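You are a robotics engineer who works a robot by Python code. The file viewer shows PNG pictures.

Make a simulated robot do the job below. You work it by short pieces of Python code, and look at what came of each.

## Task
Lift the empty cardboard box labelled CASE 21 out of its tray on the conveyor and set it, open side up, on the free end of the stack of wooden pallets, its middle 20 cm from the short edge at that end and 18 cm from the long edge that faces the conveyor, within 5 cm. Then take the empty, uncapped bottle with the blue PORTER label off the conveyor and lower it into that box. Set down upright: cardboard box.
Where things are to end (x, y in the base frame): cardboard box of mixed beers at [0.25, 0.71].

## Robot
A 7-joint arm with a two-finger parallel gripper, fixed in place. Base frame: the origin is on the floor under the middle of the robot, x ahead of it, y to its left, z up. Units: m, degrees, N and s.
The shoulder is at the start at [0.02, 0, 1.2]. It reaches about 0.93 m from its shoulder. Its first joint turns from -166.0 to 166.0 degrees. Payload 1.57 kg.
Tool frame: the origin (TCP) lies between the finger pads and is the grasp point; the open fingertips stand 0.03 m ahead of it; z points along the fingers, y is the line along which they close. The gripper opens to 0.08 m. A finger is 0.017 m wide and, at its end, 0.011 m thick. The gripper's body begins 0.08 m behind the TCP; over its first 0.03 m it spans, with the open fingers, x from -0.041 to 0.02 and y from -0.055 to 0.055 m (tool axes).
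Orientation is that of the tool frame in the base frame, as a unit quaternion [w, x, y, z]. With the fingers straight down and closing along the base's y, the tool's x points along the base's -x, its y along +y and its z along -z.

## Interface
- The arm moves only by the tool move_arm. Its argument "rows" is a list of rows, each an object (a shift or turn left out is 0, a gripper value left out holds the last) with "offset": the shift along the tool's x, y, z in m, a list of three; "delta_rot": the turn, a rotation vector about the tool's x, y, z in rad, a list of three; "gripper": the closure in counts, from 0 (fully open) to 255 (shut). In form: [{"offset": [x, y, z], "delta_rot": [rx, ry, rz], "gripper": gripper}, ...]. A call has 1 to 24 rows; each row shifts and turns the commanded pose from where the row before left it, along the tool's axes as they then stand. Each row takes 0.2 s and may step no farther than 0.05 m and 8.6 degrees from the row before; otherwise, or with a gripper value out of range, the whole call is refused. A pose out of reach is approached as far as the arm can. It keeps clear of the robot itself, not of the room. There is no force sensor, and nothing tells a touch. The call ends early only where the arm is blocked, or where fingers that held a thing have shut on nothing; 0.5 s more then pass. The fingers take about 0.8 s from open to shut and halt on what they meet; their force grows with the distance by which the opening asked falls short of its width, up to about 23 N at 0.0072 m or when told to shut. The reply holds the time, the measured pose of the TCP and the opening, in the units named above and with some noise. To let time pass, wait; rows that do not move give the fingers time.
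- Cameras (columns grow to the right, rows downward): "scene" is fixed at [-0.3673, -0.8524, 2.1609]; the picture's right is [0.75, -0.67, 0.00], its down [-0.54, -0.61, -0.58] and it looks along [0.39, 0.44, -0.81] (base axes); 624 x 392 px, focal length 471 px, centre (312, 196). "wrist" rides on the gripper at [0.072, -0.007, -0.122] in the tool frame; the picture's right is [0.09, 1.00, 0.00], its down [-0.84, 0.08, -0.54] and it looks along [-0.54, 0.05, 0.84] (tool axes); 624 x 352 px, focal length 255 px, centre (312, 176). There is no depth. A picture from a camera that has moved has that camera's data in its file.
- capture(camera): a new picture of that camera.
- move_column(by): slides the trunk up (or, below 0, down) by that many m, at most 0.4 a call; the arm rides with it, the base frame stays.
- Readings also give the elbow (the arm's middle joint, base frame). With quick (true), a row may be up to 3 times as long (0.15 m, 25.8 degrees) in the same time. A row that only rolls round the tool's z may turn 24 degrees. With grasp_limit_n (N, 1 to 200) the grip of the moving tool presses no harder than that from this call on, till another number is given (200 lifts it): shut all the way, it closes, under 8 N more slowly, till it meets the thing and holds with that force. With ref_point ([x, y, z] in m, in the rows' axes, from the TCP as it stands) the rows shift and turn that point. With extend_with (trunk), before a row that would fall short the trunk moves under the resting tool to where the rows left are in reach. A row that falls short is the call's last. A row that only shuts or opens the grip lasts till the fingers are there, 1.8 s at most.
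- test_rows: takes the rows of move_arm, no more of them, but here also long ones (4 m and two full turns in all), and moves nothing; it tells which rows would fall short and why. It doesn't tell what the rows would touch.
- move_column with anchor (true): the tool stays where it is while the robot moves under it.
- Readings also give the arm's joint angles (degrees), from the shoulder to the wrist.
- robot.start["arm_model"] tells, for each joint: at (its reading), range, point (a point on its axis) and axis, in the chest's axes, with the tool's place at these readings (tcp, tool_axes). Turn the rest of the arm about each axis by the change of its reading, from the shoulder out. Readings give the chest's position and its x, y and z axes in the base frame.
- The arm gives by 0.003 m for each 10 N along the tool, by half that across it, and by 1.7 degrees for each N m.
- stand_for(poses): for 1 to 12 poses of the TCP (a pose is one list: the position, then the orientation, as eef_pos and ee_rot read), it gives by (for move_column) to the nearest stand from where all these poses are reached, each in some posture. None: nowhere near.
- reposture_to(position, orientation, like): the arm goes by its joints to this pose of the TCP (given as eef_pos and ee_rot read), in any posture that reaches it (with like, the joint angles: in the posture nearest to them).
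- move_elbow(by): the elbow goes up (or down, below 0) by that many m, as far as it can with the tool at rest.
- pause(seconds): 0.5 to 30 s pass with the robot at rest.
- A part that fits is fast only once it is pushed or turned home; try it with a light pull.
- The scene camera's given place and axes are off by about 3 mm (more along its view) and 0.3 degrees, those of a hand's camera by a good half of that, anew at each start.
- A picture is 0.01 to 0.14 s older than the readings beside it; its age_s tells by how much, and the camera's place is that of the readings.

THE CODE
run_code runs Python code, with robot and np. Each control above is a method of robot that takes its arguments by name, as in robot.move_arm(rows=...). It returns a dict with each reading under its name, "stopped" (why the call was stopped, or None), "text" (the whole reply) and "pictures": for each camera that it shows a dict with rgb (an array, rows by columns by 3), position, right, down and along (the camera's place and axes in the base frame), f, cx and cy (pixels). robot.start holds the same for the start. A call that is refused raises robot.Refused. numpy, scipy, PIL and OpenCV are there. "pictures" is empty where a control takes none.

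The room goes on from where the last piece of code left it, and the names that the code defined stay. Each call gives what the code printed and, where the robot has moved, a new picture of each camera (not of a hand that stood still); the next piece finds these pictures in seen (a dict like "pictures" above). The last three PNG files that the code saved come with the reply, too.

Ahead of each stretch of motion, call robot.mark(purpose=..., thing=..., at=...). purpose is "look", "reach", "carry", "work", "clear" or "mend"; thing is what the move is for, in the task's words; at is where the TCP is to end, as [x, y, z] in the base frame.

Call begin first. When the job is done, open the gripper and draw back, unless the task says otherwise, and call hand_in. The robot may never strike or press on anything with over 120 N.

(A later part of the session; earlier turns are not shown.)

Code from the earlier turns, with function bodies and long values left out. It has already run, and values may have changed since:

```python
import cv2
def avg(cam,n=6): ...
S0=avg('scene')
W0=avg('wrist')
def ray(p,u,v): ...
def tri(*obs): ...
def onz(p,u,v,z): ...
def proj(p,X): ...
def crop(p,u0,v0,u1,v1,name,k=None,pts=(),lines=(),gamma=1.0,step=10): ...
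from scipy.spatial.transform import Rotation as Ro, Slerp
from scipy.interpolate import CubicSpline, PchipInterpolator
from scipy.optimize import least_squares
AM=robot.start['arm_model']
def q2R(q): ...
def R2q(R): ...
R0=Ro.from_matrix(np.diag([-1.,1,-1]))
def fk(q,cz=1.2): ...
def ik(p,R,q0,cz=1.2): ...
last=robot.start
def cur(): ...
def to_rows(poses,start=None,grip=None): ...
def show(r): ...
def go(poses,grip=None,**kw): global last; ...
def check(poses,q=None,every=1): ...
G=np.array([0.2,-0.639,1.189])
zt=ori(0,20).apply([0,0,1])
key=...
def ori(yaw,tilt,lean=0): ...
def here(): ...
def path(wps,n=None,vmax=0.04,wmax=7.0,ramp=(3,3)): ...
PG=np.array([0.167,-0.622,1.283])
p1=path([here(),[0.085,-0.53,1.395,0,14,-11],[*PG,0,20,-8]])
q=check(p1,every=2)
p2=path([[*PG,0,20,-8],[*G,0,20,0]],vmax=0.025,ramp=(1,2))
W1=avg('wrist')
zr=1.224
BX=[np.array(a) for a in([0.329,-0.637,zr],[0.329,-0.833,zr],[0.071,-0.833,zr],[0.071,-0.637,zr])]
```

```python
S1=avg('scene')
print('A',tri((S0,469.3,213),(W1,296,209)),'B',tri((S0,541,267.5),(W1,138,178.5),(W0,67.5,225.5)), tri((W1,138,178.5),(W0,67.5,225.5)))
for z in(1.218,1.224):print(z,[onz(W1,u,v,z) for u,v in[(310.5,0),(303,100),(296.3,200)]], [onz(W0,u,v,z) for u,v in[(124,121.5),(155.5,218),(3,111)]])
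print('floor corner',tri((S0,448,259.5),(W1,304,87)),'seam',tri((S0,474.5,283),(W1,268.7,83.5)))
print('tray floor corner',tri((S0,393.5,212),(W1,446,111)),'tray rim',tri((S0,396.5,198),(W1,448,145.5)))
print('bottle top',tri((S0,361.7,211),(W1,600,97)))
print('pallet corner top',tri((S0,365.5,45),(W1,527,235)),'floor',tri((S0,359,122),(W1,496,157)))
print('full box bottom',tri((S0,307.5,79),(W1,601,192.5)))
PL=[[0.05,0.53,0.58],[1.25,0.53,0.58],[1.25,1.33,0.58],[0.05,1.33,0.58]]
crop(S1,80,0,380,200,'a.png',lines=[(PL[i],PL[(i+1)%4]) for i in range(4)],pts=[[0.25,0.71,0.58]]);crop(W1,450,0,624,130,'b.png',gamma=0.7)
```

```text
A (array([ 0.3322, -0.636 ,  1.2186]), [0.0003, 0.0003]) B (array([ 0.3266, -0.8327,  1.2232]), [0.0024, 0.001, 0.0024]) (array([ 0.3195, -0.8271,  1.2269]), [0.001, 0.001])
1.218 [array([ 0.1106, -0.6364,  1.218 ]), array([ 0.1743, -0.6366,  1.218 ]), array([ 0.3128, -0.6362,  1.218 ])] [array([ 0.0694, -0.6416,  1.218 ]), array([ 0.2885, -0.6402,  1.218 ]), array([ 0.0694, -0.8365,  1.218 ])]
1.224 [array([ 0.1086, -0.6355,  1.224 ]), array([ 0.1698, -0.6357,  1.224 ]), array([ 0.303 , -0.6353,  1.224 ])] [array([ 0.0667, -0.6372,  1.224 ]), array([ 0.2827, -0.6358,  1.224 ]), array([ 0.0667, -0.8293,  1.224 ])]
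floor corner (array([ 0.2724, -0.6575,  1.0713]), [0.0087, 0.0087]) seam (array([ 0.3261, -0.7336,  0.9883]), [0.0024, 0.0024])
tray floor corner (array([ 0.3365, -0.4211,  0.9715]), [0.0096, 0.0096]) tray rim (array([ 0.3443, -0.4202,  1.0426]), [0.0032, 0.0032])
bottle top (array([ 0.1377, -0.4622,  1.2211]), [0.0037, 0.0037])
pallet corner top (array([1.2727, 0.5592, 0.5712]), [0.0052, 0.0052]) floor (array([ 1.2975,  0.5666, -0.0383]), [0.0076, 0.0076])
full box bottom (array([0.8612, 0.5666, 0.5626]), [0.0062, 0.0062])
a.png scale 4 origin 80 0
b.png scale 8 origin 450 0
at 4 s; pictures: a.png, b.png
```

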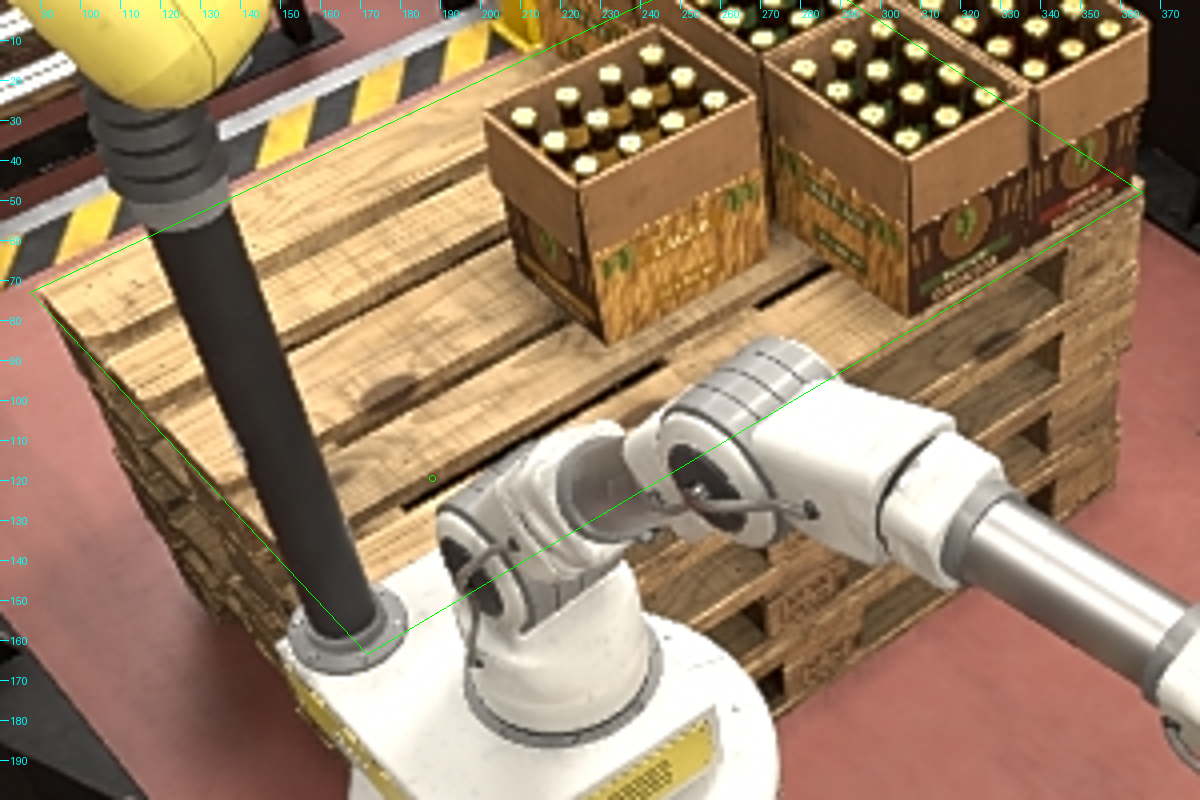

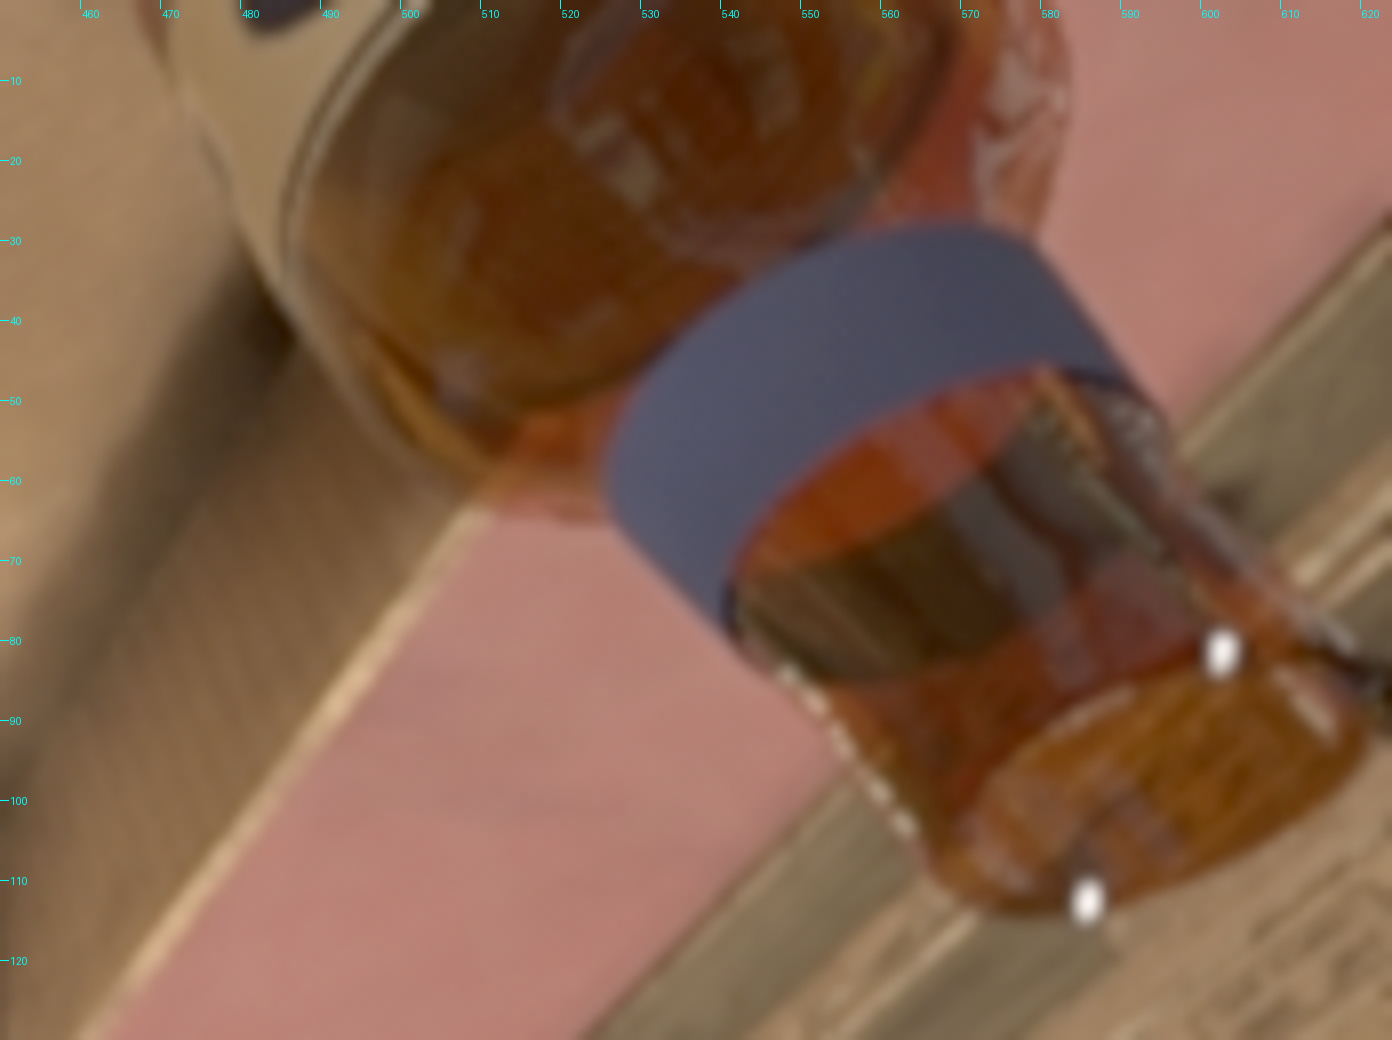

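```python
def refresh():
    global last
    rs=[robot.capture(camera='wrist') for i in range(4)]
    if 'eef_pos' in rs[-1]:
        last=dict(rs[-1]);last['eef_pos']=np.mean([r['eef_pos'] for r in rs],0).tolist()
    print('pose',np.round(here(),4))
refresh()
G=np.array([0.198,-0.636,1.187])
robot.mark(purpose='reach',thing='empty cardboard box labelled CASE 21',at=G.tolist())
p2=path([here(),[*G,0,20,0]],vmax=0.025,ramp=(1,2))
n=len(p2);gr=list(np.linspace(0,165,n))
go(p2+[p2[-1]],grip=gr+[255])
refresh()
```

```text
pose [ 0.1671 -0.62    1.2817  0.1451 19.8397 -7.8235]
{'stopped': None, 'time': 5.8, 'eef_pos': [0.1987, -0.6366, 1.1877], 'ee_rot': [0.174, -0.001, 0.985, -0.001], 'width': 0.0058, 'joint angles': [82.2, 51.3, 3.4, 44.1, 17.3, 81.3, -82.4], 'elbow': [0.0618, -0.2995, 1.3985], 'chest position': [-0.0003, 0.0003, 1.1993]}
pose [ 0.1987 -0.6366  1.1877  0.0929 20.0358 -0.1327]
at 6 s; pictures: scene, wrist
```

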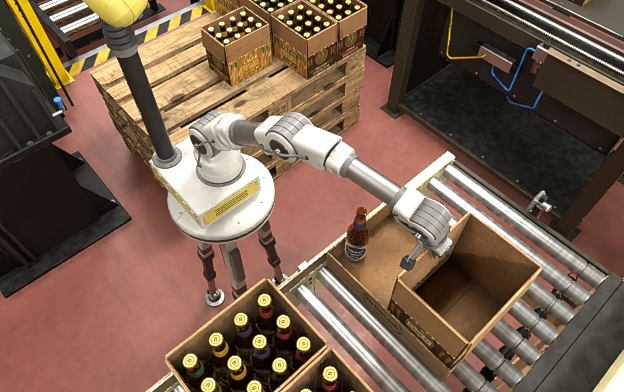

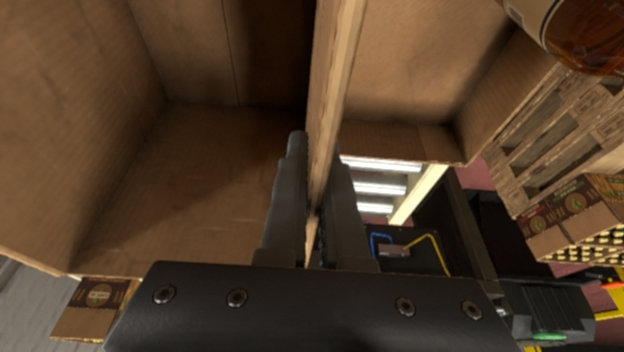

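```python
W2=avg('wrist');S2=avg('scene');Gp,GR=cur()
L1=np.array([0.2,-0.585,1.315])
p3=path([here(),[0.1987,-0.627,1.225,0,20,0],[*L1,0,20,0]],vmax=0.025,ramp=(3,2))
check(p3)
t=robot.test_rows(rows=to_rows(p3))['text'];print(t)
if t.startswith('every'):
    robot.mark(purpose='carry',thing='empty cardboard box labelled CASE 21',at=L1.tolist())
    go(p3);W3=avg('wrist');S3=avg('scene')
    crop(S3,315,130,580,390,'a.png')
```

```text
0 [ 0.199 -0.636  1.192] [ 82.  51.   3.  44.  17.  82. -82.] 0.0 wrist dist 0.675
1 [ 0.199 -0.634  1.202] [ 82.  51.   3.  43.  17.  83. -82.] 0.0 wrist dist 0.676
2 [ 0.199 -0.629  1.217] [ 82.  50.   3.  42.  17.  85. -81.] 0.0 wrist dist 0.677
3 [ 0.199 -0.623  1.238] [ 82.  48.   3.  42.  17.  87. -80.] 0.0 wrist dist 0.678
4 [ 0.199 -0.615  1.259] [ 82.  46.   3.  41.  17.  88. -80.] 0.0 wrist dist 0.679
5 [ 0.199 -0.605  1.279] [ 82.  45.   3.  41.  17.  90. -79.] 0.0 wrist dist 0.679
6 [ 0.2   -0.595  1.298] [ 82.  43.   3.  42.  17.  92. -78.] 0.0 wrist dist 0.679
7 [ 0.2   -0.588  1.31 ] [ 81.  41.   3.  42.  17.  93. -77.] 0.0 wrist dist 0.678
8 [ 0.2   -0.585  1.315] [ 81.  41.   3.  42.  17.  93. -77.] 0.0 wrist dist 0.678
every row is in reach
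{'stopped': None, 'time': 8.1, 'eef_pos': [0.2002, -0.5868, 1.3153], 'ee_rot': [0.174, 0.001, 0.985, 0.001], 'width': 0.0058, 'joint angles': [81.5, 41.0, 3.6, 41.5, 17.3, 93.4, -77.1], 'elbow': [0.0608, -0.2609, 1.4496], 'chest position': [-0.0003, 0.0001, 1.1993]}
a.png scale 4 origin 315 130
at 8 s; pictures: scene, wrist, a.png
```

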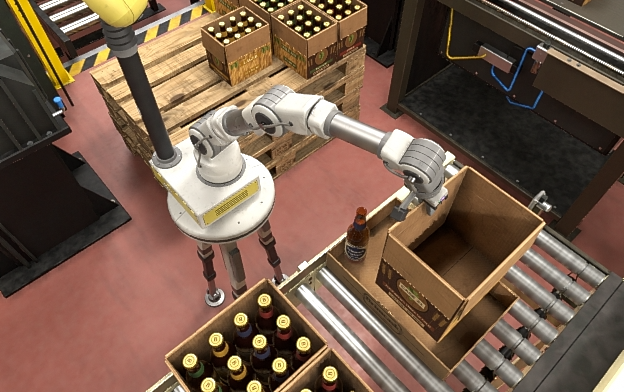

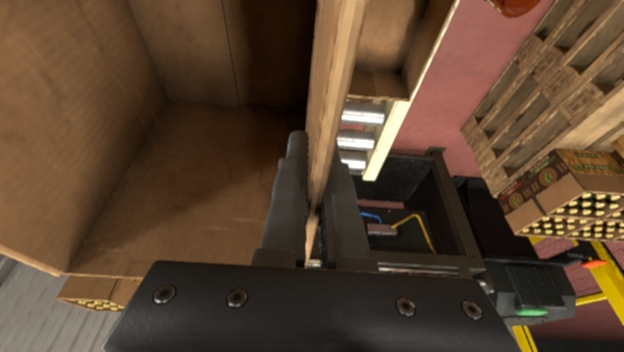

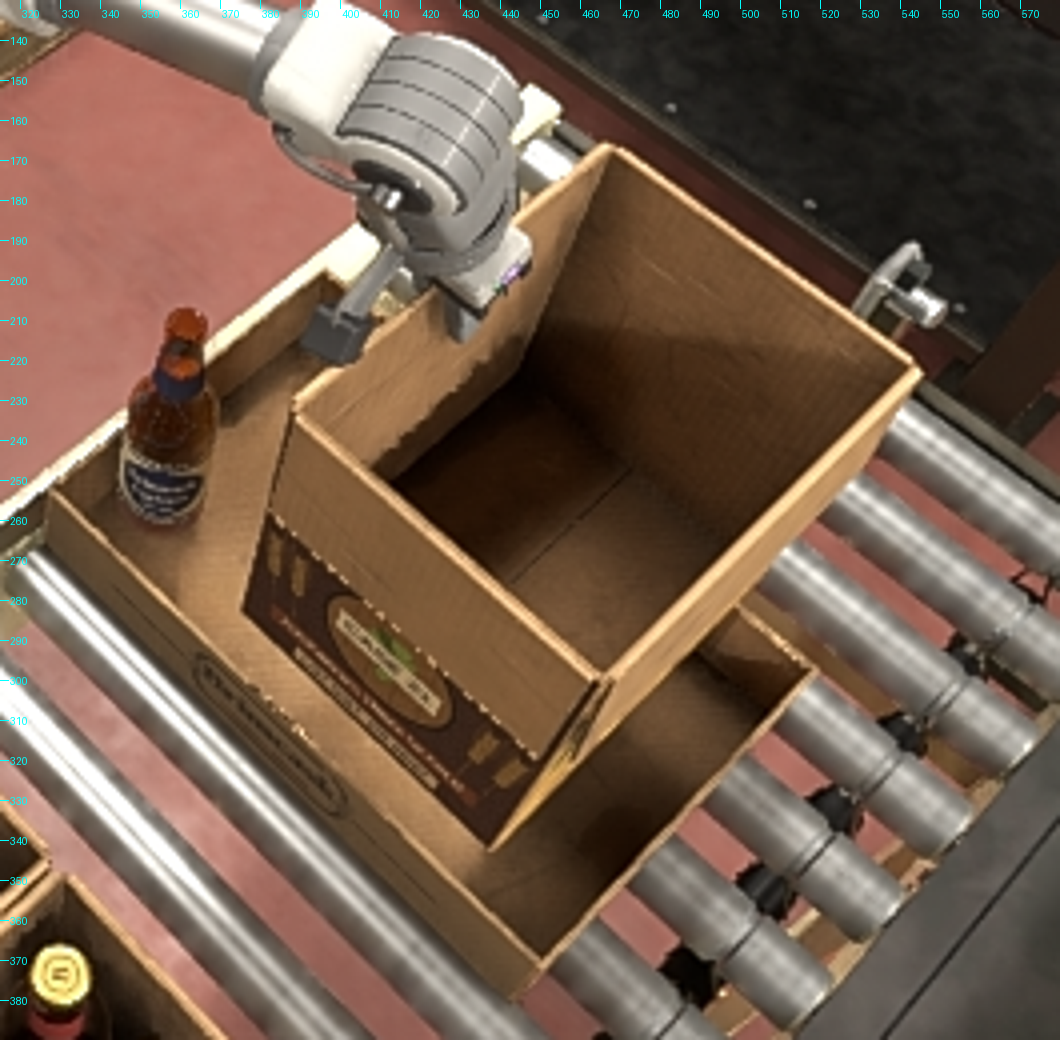

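```python
refresh()
zt_=1.222+cur()[0][2]-Gp[2]
for n,t,b in(('D',(388,231),(376,282.5)),('C',(465.5,300.5),(437.5,342.5))):
    T=onz(S3,*t,zt_);o,d=ray(S3,*b);s_=(T[:2]-o[:2])@d[:2]/(d[:2]@d[:2]);print(n,T,(o+s_*d).round(4),'h',zt_-(o+s_*d)[2])
print(onz(S3,467,166,zt_),onz(S3,545,223,zt_))
PP=np.array([0.154,0.71,0.86])
wp=[here(),[0.41,-0.46,1.32,14,20,0],[0.53,-0.06,1.30,48,20,0],[0.43,0.36,1.21,76,20,0],[0.21,0.655,1.02,89,20,0],[*PP,90,20,0]]
pc=path(wp,vmax=0.047,ramp=(3,3));print(len(pc))
g=np.array([[x,y,z] for x in np.linspace(-.13,.13,9) for y in np.linspace(-.197,.003,7) for z in np.linspace(-.21,.035,7)])
def dbox(P,lo,hi): return np.linalg.norm(np.maximum(0,np.maximum(np.array(lo)-P,P-np.array(hi))),axis=1).min()
def dcyl(P,c,r,top): return np.hypot(np.maximum(0,np.linalg.norm(P[:,:2]-c,axis=1)-r),np.maximum(0,P[:,2]-top)).min()
def clear(pc):
    out=[]
    for p,R in pc:
        P=p+(R*GR.inv()).apply(g)
        out.append([dcyl(P,[.143,-.458],.034,1.225),dbox(P,[-2,-1.1,0],[.66,-.39,1.055]),dcyl(P,[0,0],.22,1.5),dbox(P,[.51,.73,0],[.8,.96,.83])])
    print('min clearance bottle, conveyor/tray, robot, full box',np.min(out,0).round(3))
clear(pc);check(pc,every=4)
print(robot.test_rows(rows=to_rows(pc[1::2]+[pc[-1],(PP-[0,0,0.085],ori(90,20))]))['text'])
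```

```text
pose [ 0.2002 -0.5868  1.3153 -0.0929 20.0358  0.1327]
D [ 0.0772 -0.5841  1.3496] [ 0.0783 -0.5859  1.1121] h 0.2375128493684746
C [ 0.0736 -0.7802  1.3496] [ 0.0735 -0.7794  1.1159] h 0.2337022971726188
[ 0.3327 -0.5856  1.3496] [ 0.33   -0.7841  1.3496]
40
min clearance bottle, conveyor/tray, robot, full box [0.065 0.042 0.218 0.067]
0 [ 0.209 -0.584  1.316] [ 81.  41.   4.  41.  17.  93. -77.] 0.0 wrist dist 0.679
4 [ 0.343 -0.521  1.319] [ 68.  39.   6.  45.  15.  90. -70.] 0.0 wrist dist 0.673
8 [ 0.456 -0.376  1.318] [ 54.  29.  11.  61.  13.  82. -68.] 0.0 wrist dist 0.637
12 [ 0.514 -0.199  1.31 ] [ 42.  21.  18.  77.  12.  75. -66.] 0.0 wrist dist 0.592
16 [ 0.528 -0.014  1.296] [ 29.  16.  25.  86.  11.  68. -60.] 0.0 wrist dist 0.558
20 [0.495 0.166 1.264] [ 14.  15.  33.  93.   7.  60. -51.] 0.0 wrist dist 0.53
24 [0.439 0.338 1.218] [ -6.  22.  36.  93.  -2.  52. -36.] 0.0 wrist dist 0.53
28 [0.353 0.49  1.154] [-29.  33.  33.  88. -12.  45. -20.] 0.0 wrist dist 0.551
32 [0.247 0.616 1.067] [-51.  48.  27.  78. -20.  40.  -8.] 0.0 wrist dist 0.589
36 [0.17  0.696 0.921] [-66.  69.  21.  60. -24.  35.  -2.] 0.0 wrist dist 0.641
39 [0.154 0.71  0.86 ] [-69.  78.  20.  52. -24.  34.  -1.] 0.0 wrist dist 0.66
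every row is in reach
at 8 s; pictures: scene, wrist
```

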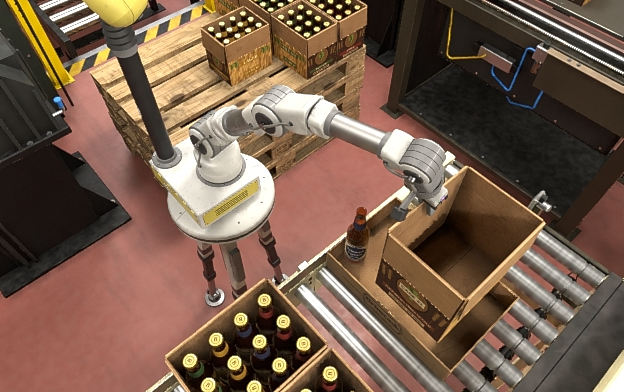

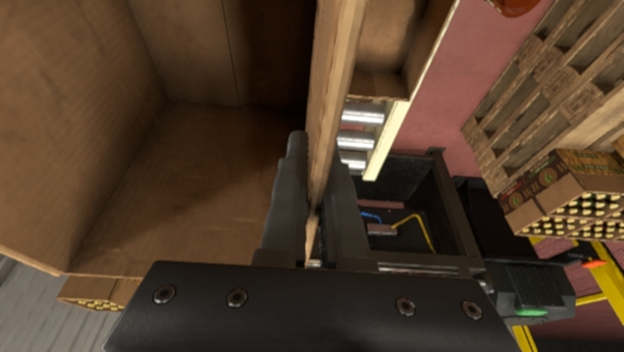

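```python
M=[0.47,0.19,1.26,66,20,0]
pa=path([here(),[0.41,-0.46,1.325,14,20,0],[0.52,-0.1,1.305,46,20,0],M],vmax=0.047,ramp=(3,2))
pb=path([M,[0.35,0.44,1.18,82,20,0],[0.195,0.66,1.02,90,20,0],[*PP,90,20,0]],vmax=0.047,ramp=(2,3))
print(len(pa),len(pb));clear(pa+pb)
robot.mark(purpose='carry',thing='empty cardboard box labelled CASE 21',at=[0.154,0.71,0.778])
r=go(pa);W4=r['pictures'].get('wrist');S4=r['pictures'].get('scene')
if r['stopped'] is None and r['width']>0.004 and np.linalg.norm(cur()[0]-M[:3])<0.01:
    pb=path([here(),[0.35,0.44,1.18,82,20,0],[0.195,0.66,1.02,90,20,0],[*PP,90,20,0]],vmax=0.047,ramp=(2,3))
    go(pb)
refresh();W5=avg('wrist');S5=avg('scene')
if W4: crop(W4,0,0,624,352,'c.png',k=3,step=20)
crop(W5,0,0,624,352,'a.png',k=3,step=20);crop(S5,80,0,380,200,'b.png')
```

```text
23 20
min clearance bottle, conveyor/tray, robot, full box [0.065 0.045 0.198 0.083]
{'stopped': None, 'time': 13.1, 'eef_pos': [0.4676, 0.1901, 1.2583], 'ee_rot': [0.145, -0.534, 0.828, 0.094], 'width': 0.0058, 'joint angles': [13.9, 12.7, 35.2, 97.9, 8.1, 57.9, -49.4], 'elbow': [0.1295, -0.0051, 1.5442], 'chest position': [0.0003, -0.0003, 1.1999]}
{'stopped': None, 'time': 17.5, 'eef_pos': [0.156, 0.7092, 0.8594], 'ee_rot': [-0.124, 0.698, -0.694, -0.121], 'width': 0.0058, 'joint angles': [-68.6, 77.6, 21.7, 52.3, -26.5, 34.0, -0.5], 'elbow': [0.1373, 0.3366, 1.2437], 'chest position': [0.0003, -0.0, 1.1999]}
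pose [ 0.156   0.7092  0.8594 90.2772 19.9636 -0.2958]
a.png scale 3 origin 0 0
b.png scale 4 origin 80 0
at 18 s; pictures: scene, wrist, a.png, b.png
```

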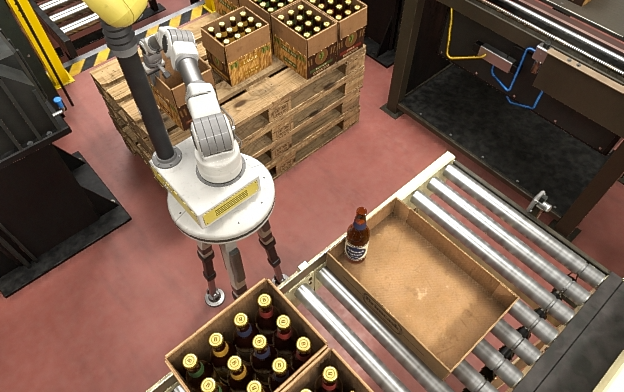

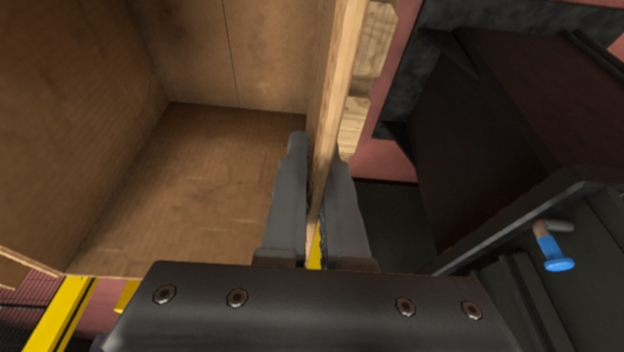

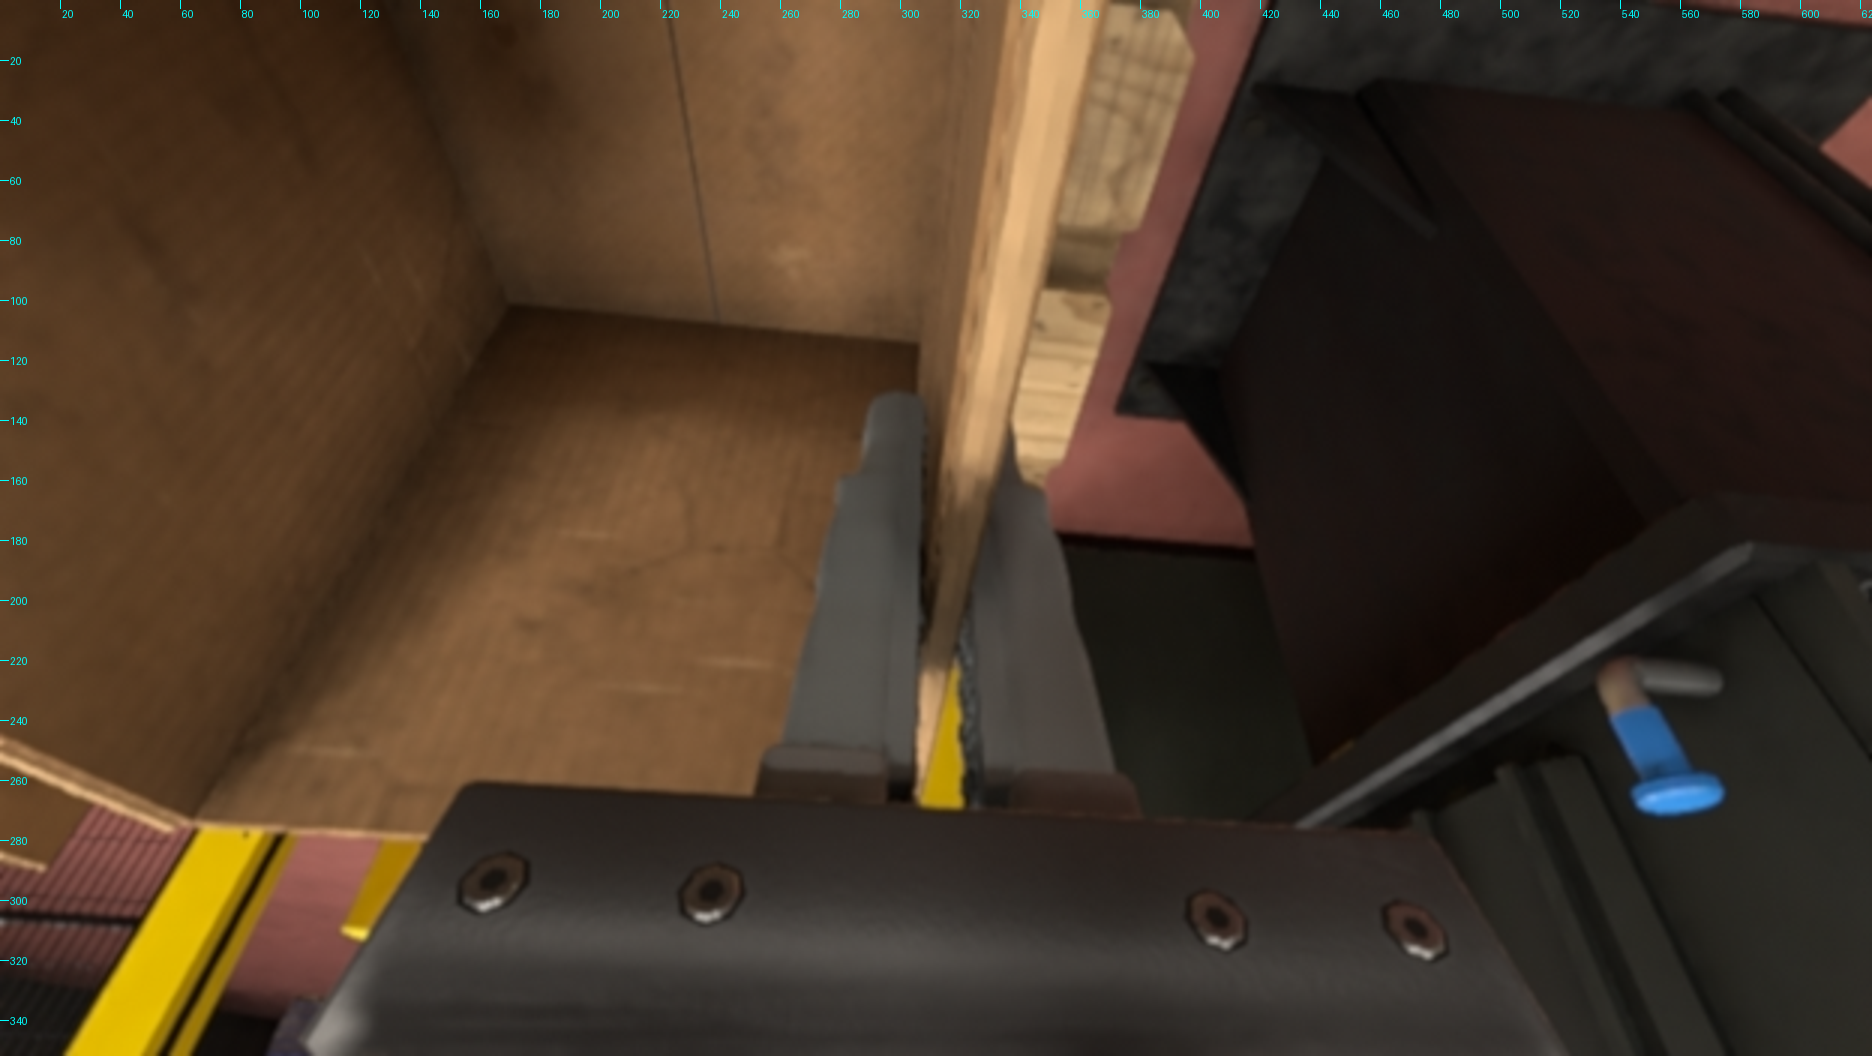

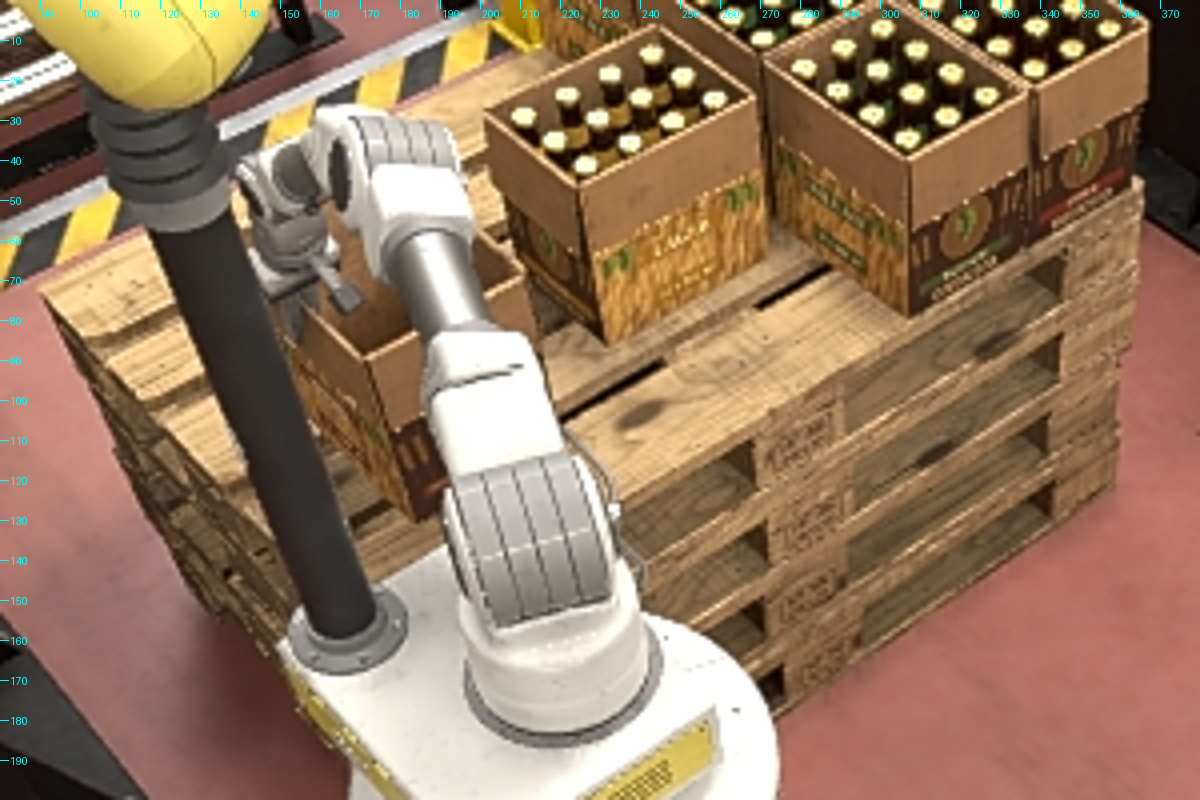

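```python
for z in (0.56,0.57,0.576,0.585,0.595):
    print(z,'wrist',[onz(W5,u,v,z)[:2].tolist() for u,v in[(375,1.5),(398,18),(380,77),(370,98),(354,155)]])
    print('    scene near edge',[onz(S5,u,v,z)[:2].tolist() for u,v in[(235,123),(268,104),(290,91.5)]],'board1 far edge',onz(S5,225,102.5,z)[:2],onz(S1,183,127.5,z)[:2])
# full box on the deck: same size as the held one
print('full box top',tri((S5,225,45.5),(W0,552,217.5)),tri((S5,269.5,24),(W0,521,258)),tri((S5,201,28.5),(W0,592,226)),'bottom',tri((S5,232,86),(W0,517,187.5)))
for z in (0.8,0.812,0.825):
    a,b,c=[onz(S5,u,v,z) for u,v in[(225,45.5),(269.5,24),(201,28.5)]];print(z,a,np.linalg.norm(a-b),np.linalg.norm(a-c))
print('held box corners',onz(S5,170.5,89.5,0.894),onz(S5,184,130.5,0.658),onz(S5,211,68,0.894))
crop(S5,160,70,300,160,'a.png');crop(W5,330,0,430,170,'b.png')
```

```text
0.56 wrist [[0.083, 0.7218], [0.0461, 0.7378], [0.0437, 0.827], [0.049, 0.8689], [0.0436, 1.0213]]
    scene near edge [[0.4099, 0.5635], [0.6061, 0.5604], [0.7436, 0.5572]] board1 far edge [0.4559 0.7084] [0.2111 0.7018]
0.57 wrist [[0.085, 0.7186], [0.0491, 0.7342], [0.0468, 0.8212], [0.0519, 0.862], [0.0467, 1.0105]]
    scene near edge [[0.405, 0.5547], [0.6, 0.5515], [0.7367, 0.5484]] board1 far edge [0.4508 0.6987] [0.2075 0.6921]
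0.576 wrist [[0.0862, 0.7167], [0.0509, 0.7321], [0.0486, 0.8177], [0.0537, 0.8579], [0.0485, 1.004]]
    scene near edge [[0.4021, 0.5494], [0.5963, 0.5462], [0.7325, 0.5431]] board1 far edge [0.4477 0.6928] [0.2053 0.6863]
0.585 wrist [[0.0881, 0.7139], [0.0536, 0.7289], [0.0514, 0.8124], [0.0563, 0.8516], [0.0513, 0.9942]]
    scene near edge [[0.3977, 0.5414], [0.5909, 0.5383], [0.7263, 0.5352]] board1 far edge [0.4431 0.684 ] [0.2021 0.6776]
0.595 wrist [[0.0901, 0.7108], [0.0566, 0.7253], [0.0544, 0.8066], [0.0592, 0.8447], [0.0543, 0.9834]]
    scene near edge [[0.3929, 0.5326], [0.5848, 0.5295], [0.7193, 0.5264]] board1 far edge [0.4379 0.6743] [0.1985 0.6678]
full box top (array([0.6786, 1.0091, 0.6142]), [0.002, 0.002]) (array([0.8697, 0.8595, 0.7326]), [0.0017, 0.0017]) (array([0.5085, 0.8801, 0.8611]), [0.0067, 0.0067]) bottom (array([0.6819, 1.0155, 0.3336]), [0.0014, 0.0014])
0.8 [0.554  0.7839 0.8   ] 0.25740353532925686 0.1829520428964924
0.812 [0.5459 0.7695 0.812 ] 0.2552044278612736 0.18134900054866587
0.825 [0.5371 0.7538 0.825 ] 0.25270259199303824 0.1796460965342693
held box corners [0.1665 0.5868 0.894 ] [0.1691 0.5884 0.658 ] [0.3606 0.5881 0.894 ]
a.png scale 10 origin 160 70
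b.png scale 6 origin 330 0
at 18 s; pictures: a.png, b.png
```

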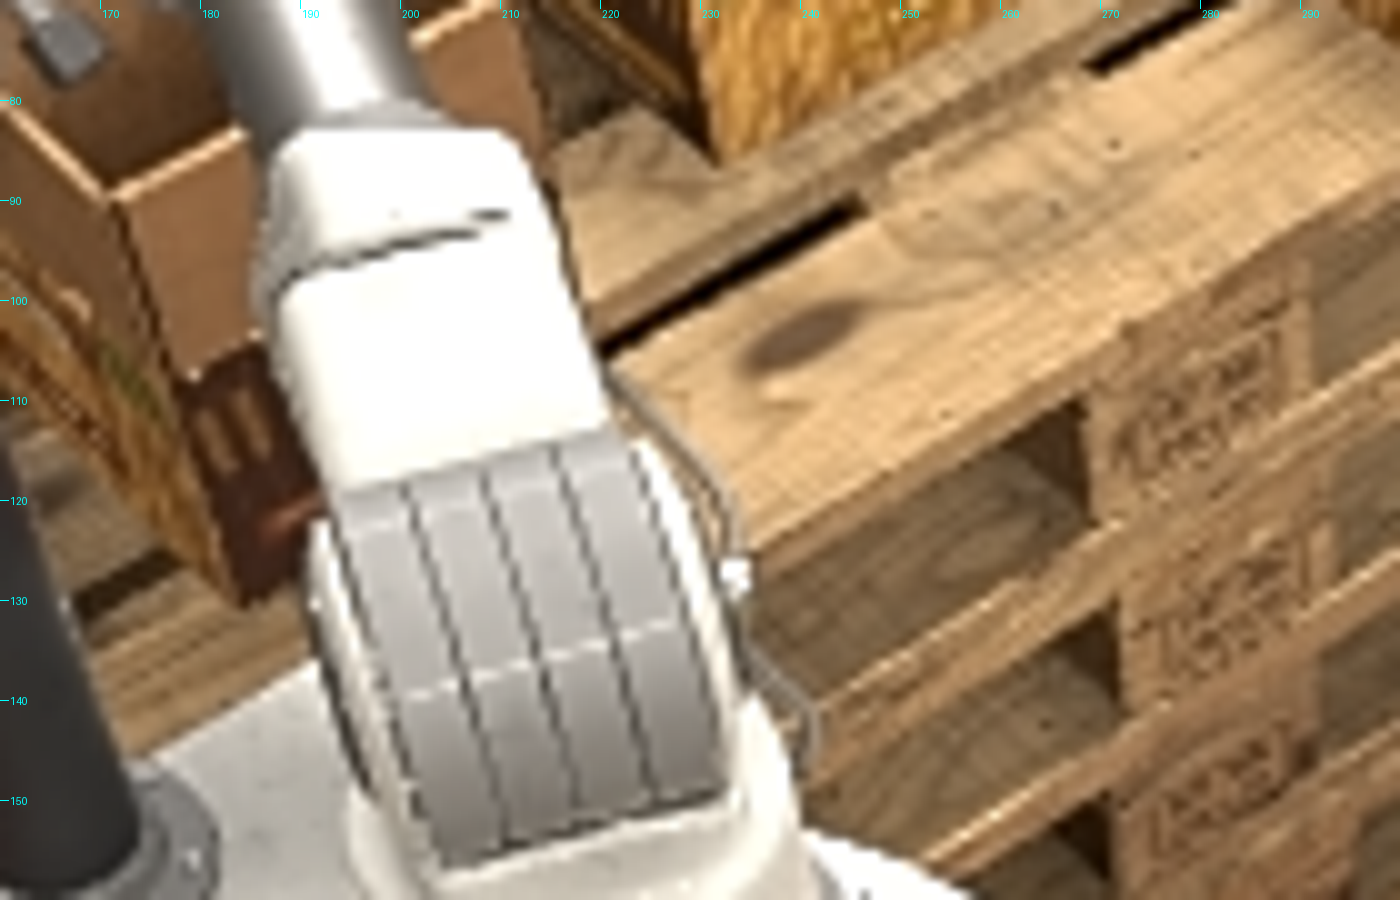

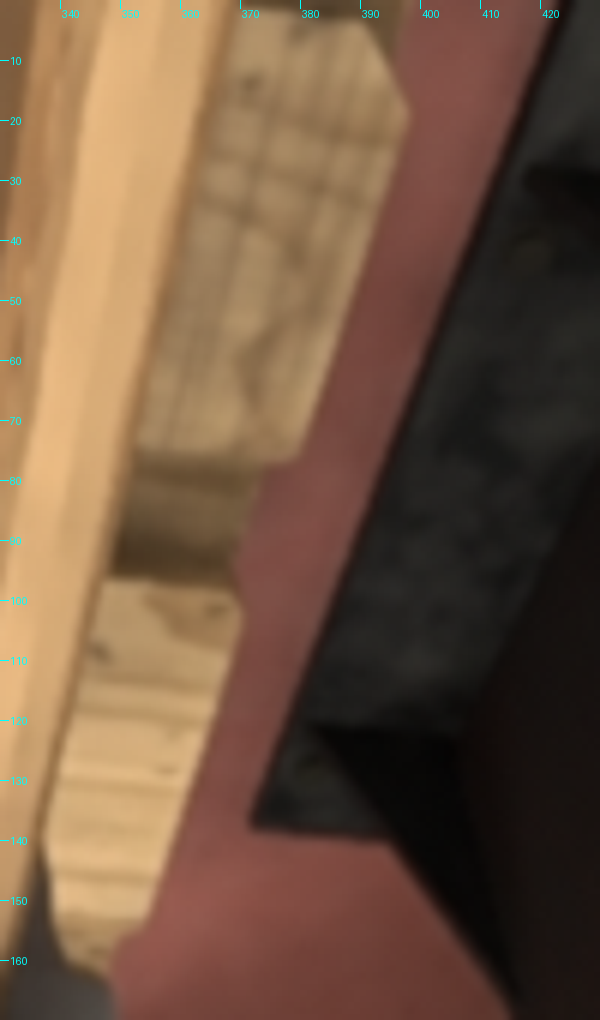

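```python
PLc=np.array([0.154,0.71,0.7775])
robot.mark(purpose='carry',thing='empty cardboard box labelled CASE 21',at=PLc.tolist())
go(path([here(),[*PLc,90,20,0]],vmax=0.02,ramp=(1,4)))
W6=avg('wrist');S6=avg('scene')
def shift(a,b,box):
    u0,v0,u1,v1=box;A=cv2.cvtColor(a['rgb'],cv2.COLOR_RGB2GRAY)[v0:v1,u0:u1].astype(np.float32);B=cv2.cvtColor(b['rgb'],cv2.COLOR_RGB2GRAY)[v0:v1,u0:u1].astype(np.float32)
    try:
        c,M=cv2.findTransformECC(A,B,np.eye(2,3,dtype=np.float32),cv2.MOTION_TRANSLATION);return M[:,2].round(2),round(c,3)
    except Exception as e: return None
for b in[(150,85,200,120),(215,70,260,120),(225,212,265,235)]:print(shift(W5,W6,b),shift(W2,W6,b))
crop(W6,0,0,624,352,'a.png',k=3,step=20);crop(S6,130,60,250,160,'b.png')
```

```text
{'stopped': None, 'time': 19.2, 'eef_pos': [0.1527, 0.7093, 0.7801], 'ee_rot': [0.122, -0.695, 0.699, 0.12], 'width': 0.0058, 'joint angles': [-70.7, 89.1, 21.3, 41.3, -26.4, 33.3, -2.0], 'elbow': [0.126, 0.3433, 1.1753], 'chest position': [0.0001, -0.0005, 1.2]}
(array([-0.25,  0.16], dtype=float32), 0.981) (array([3.76, 4.82], dtype=float32), 0.901)
(array([-0.16,  0.1 ], dtype=float32), 0.999) (array([9.4 , 7.49], dtype=float32), 0.648)
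(array([-0.02,  0.03], dtype=float32), 0.996) None
a.png scale 3 origin 0 0
b.png scale 11 origin 130 60
at 19 s; pictures: scene, wrist, a.png, b.png
```

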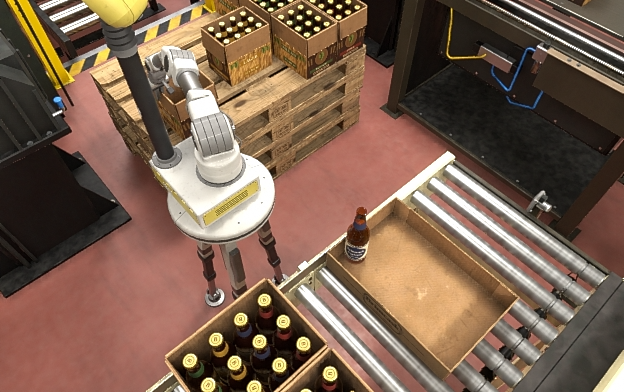

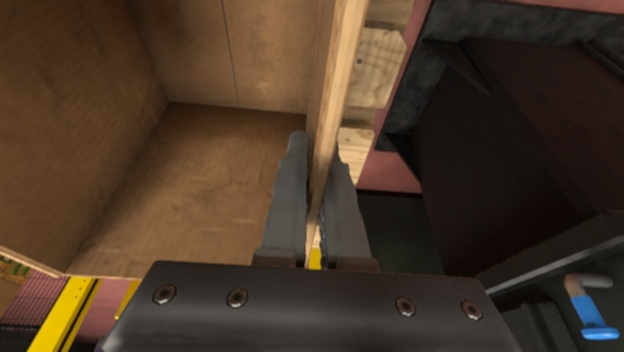

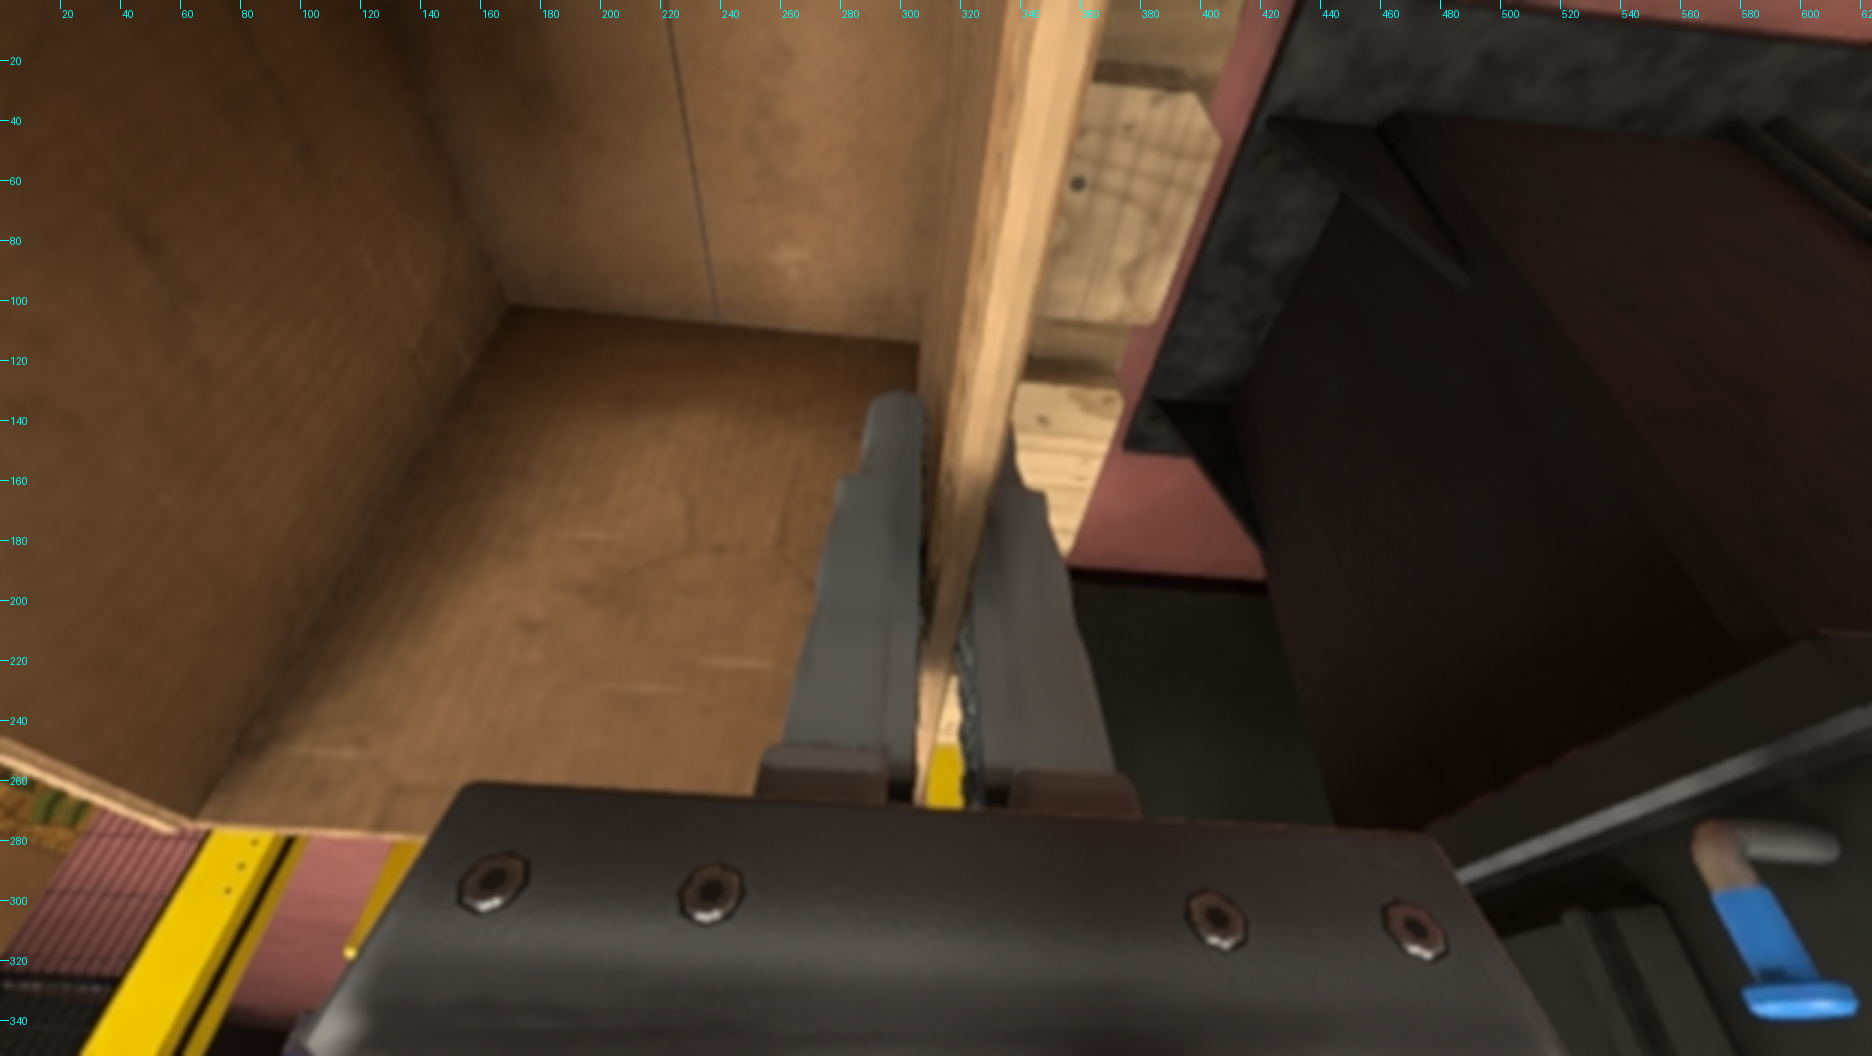

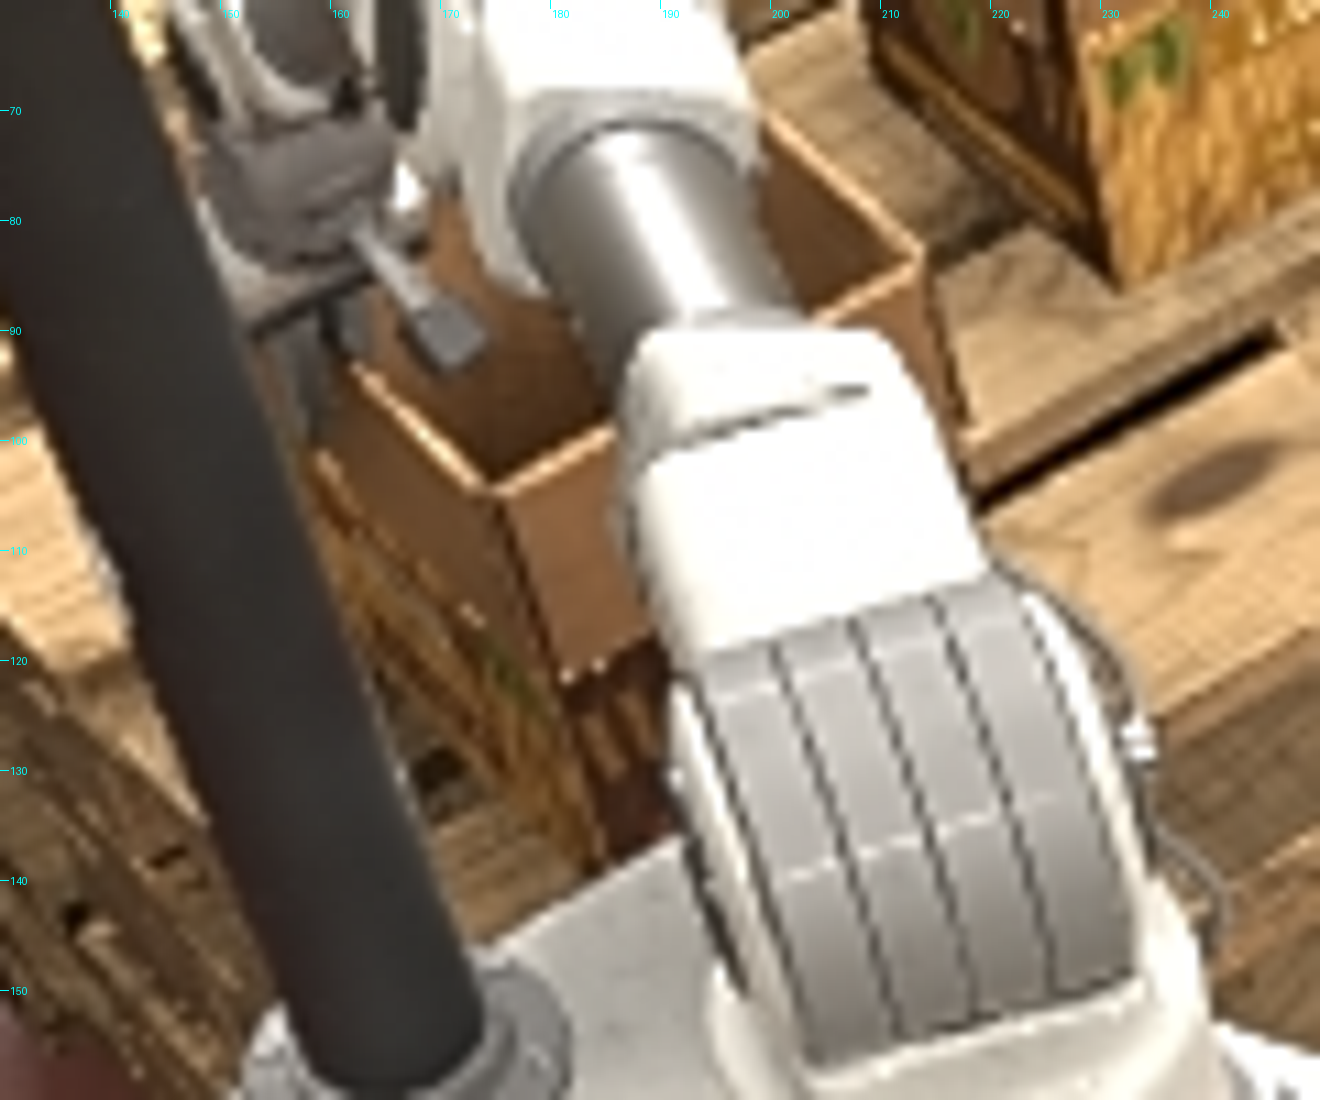

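```python
print('deck',tri((W5,398,18.5),(W6,407,47.5)),tri((W5,388.5,3.5),(W6,398,31)),tri((W5,379.5,77),(W6,385,108)))
p,R=cur();pd=p-[0,0,0.002]
go([(pd,R)])
robot.mark(purpose='clear',thing='empty cardboard box labelled CASE 21',at=pd.tolist())
last=robot.move_arm(rows=[{'gripper':60}]);show(last)
W7=avg('wrist')
for b in[(150,85,200,120),(215,70,260,120),(225,212,265,235)]:print(shift(W6,W7,b))
crop(W7,0,0,624,352,'a.png',k=3,step=20)
```

```text
deck (array([0.0526, 0.7301, 0.583 ]), [0.0002, 0.0002]) (array([0.0714, 0.7119, 0.5903]), [0.0011, 0.0011]) (array([0.0487, 0.8186, 0.5743]), [0.0003, 0.0003])
{'stopped': None, 'time': 19.6, 'eef_pos': [0.1527, 0.7092, 0.7801], 'ee_rot': [0.122, -0.695, 0.699, 0.12], 'width': 0.0058, 'joint angles': [-70.7, 89.1, 21.3, 41.3, -26.4, 33.2, -2.0], 'elbow': [0.126, 0.3433, 1.1753], 'chest position': [0.0001, -0.0005, 1.2]}
{'stopped': None, 'time': 20.6, 'eef_pos': [0.153, 0.7081, 0.7754], 'ee_rot': [0.12, -0.696, 0.698, 0.122], 'width': 0.0611, 'joint angles': [-70.5, 89.7, 21.7, 40.8, -26.3, 33.2, -2.7], 'elbow': [0.126, 0.3426, 1.1696], 'chest position': [0.0003, -0.0003, 1.1999]}
(array([-2.17,  1.96], dtype=float32), 0.988)
(array([-1.55,  2.44], dtype=float32), 0.992)
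None
a.png scale 3 origin 0 0
at 21 s; pictures: scene, wrist, a.png
```

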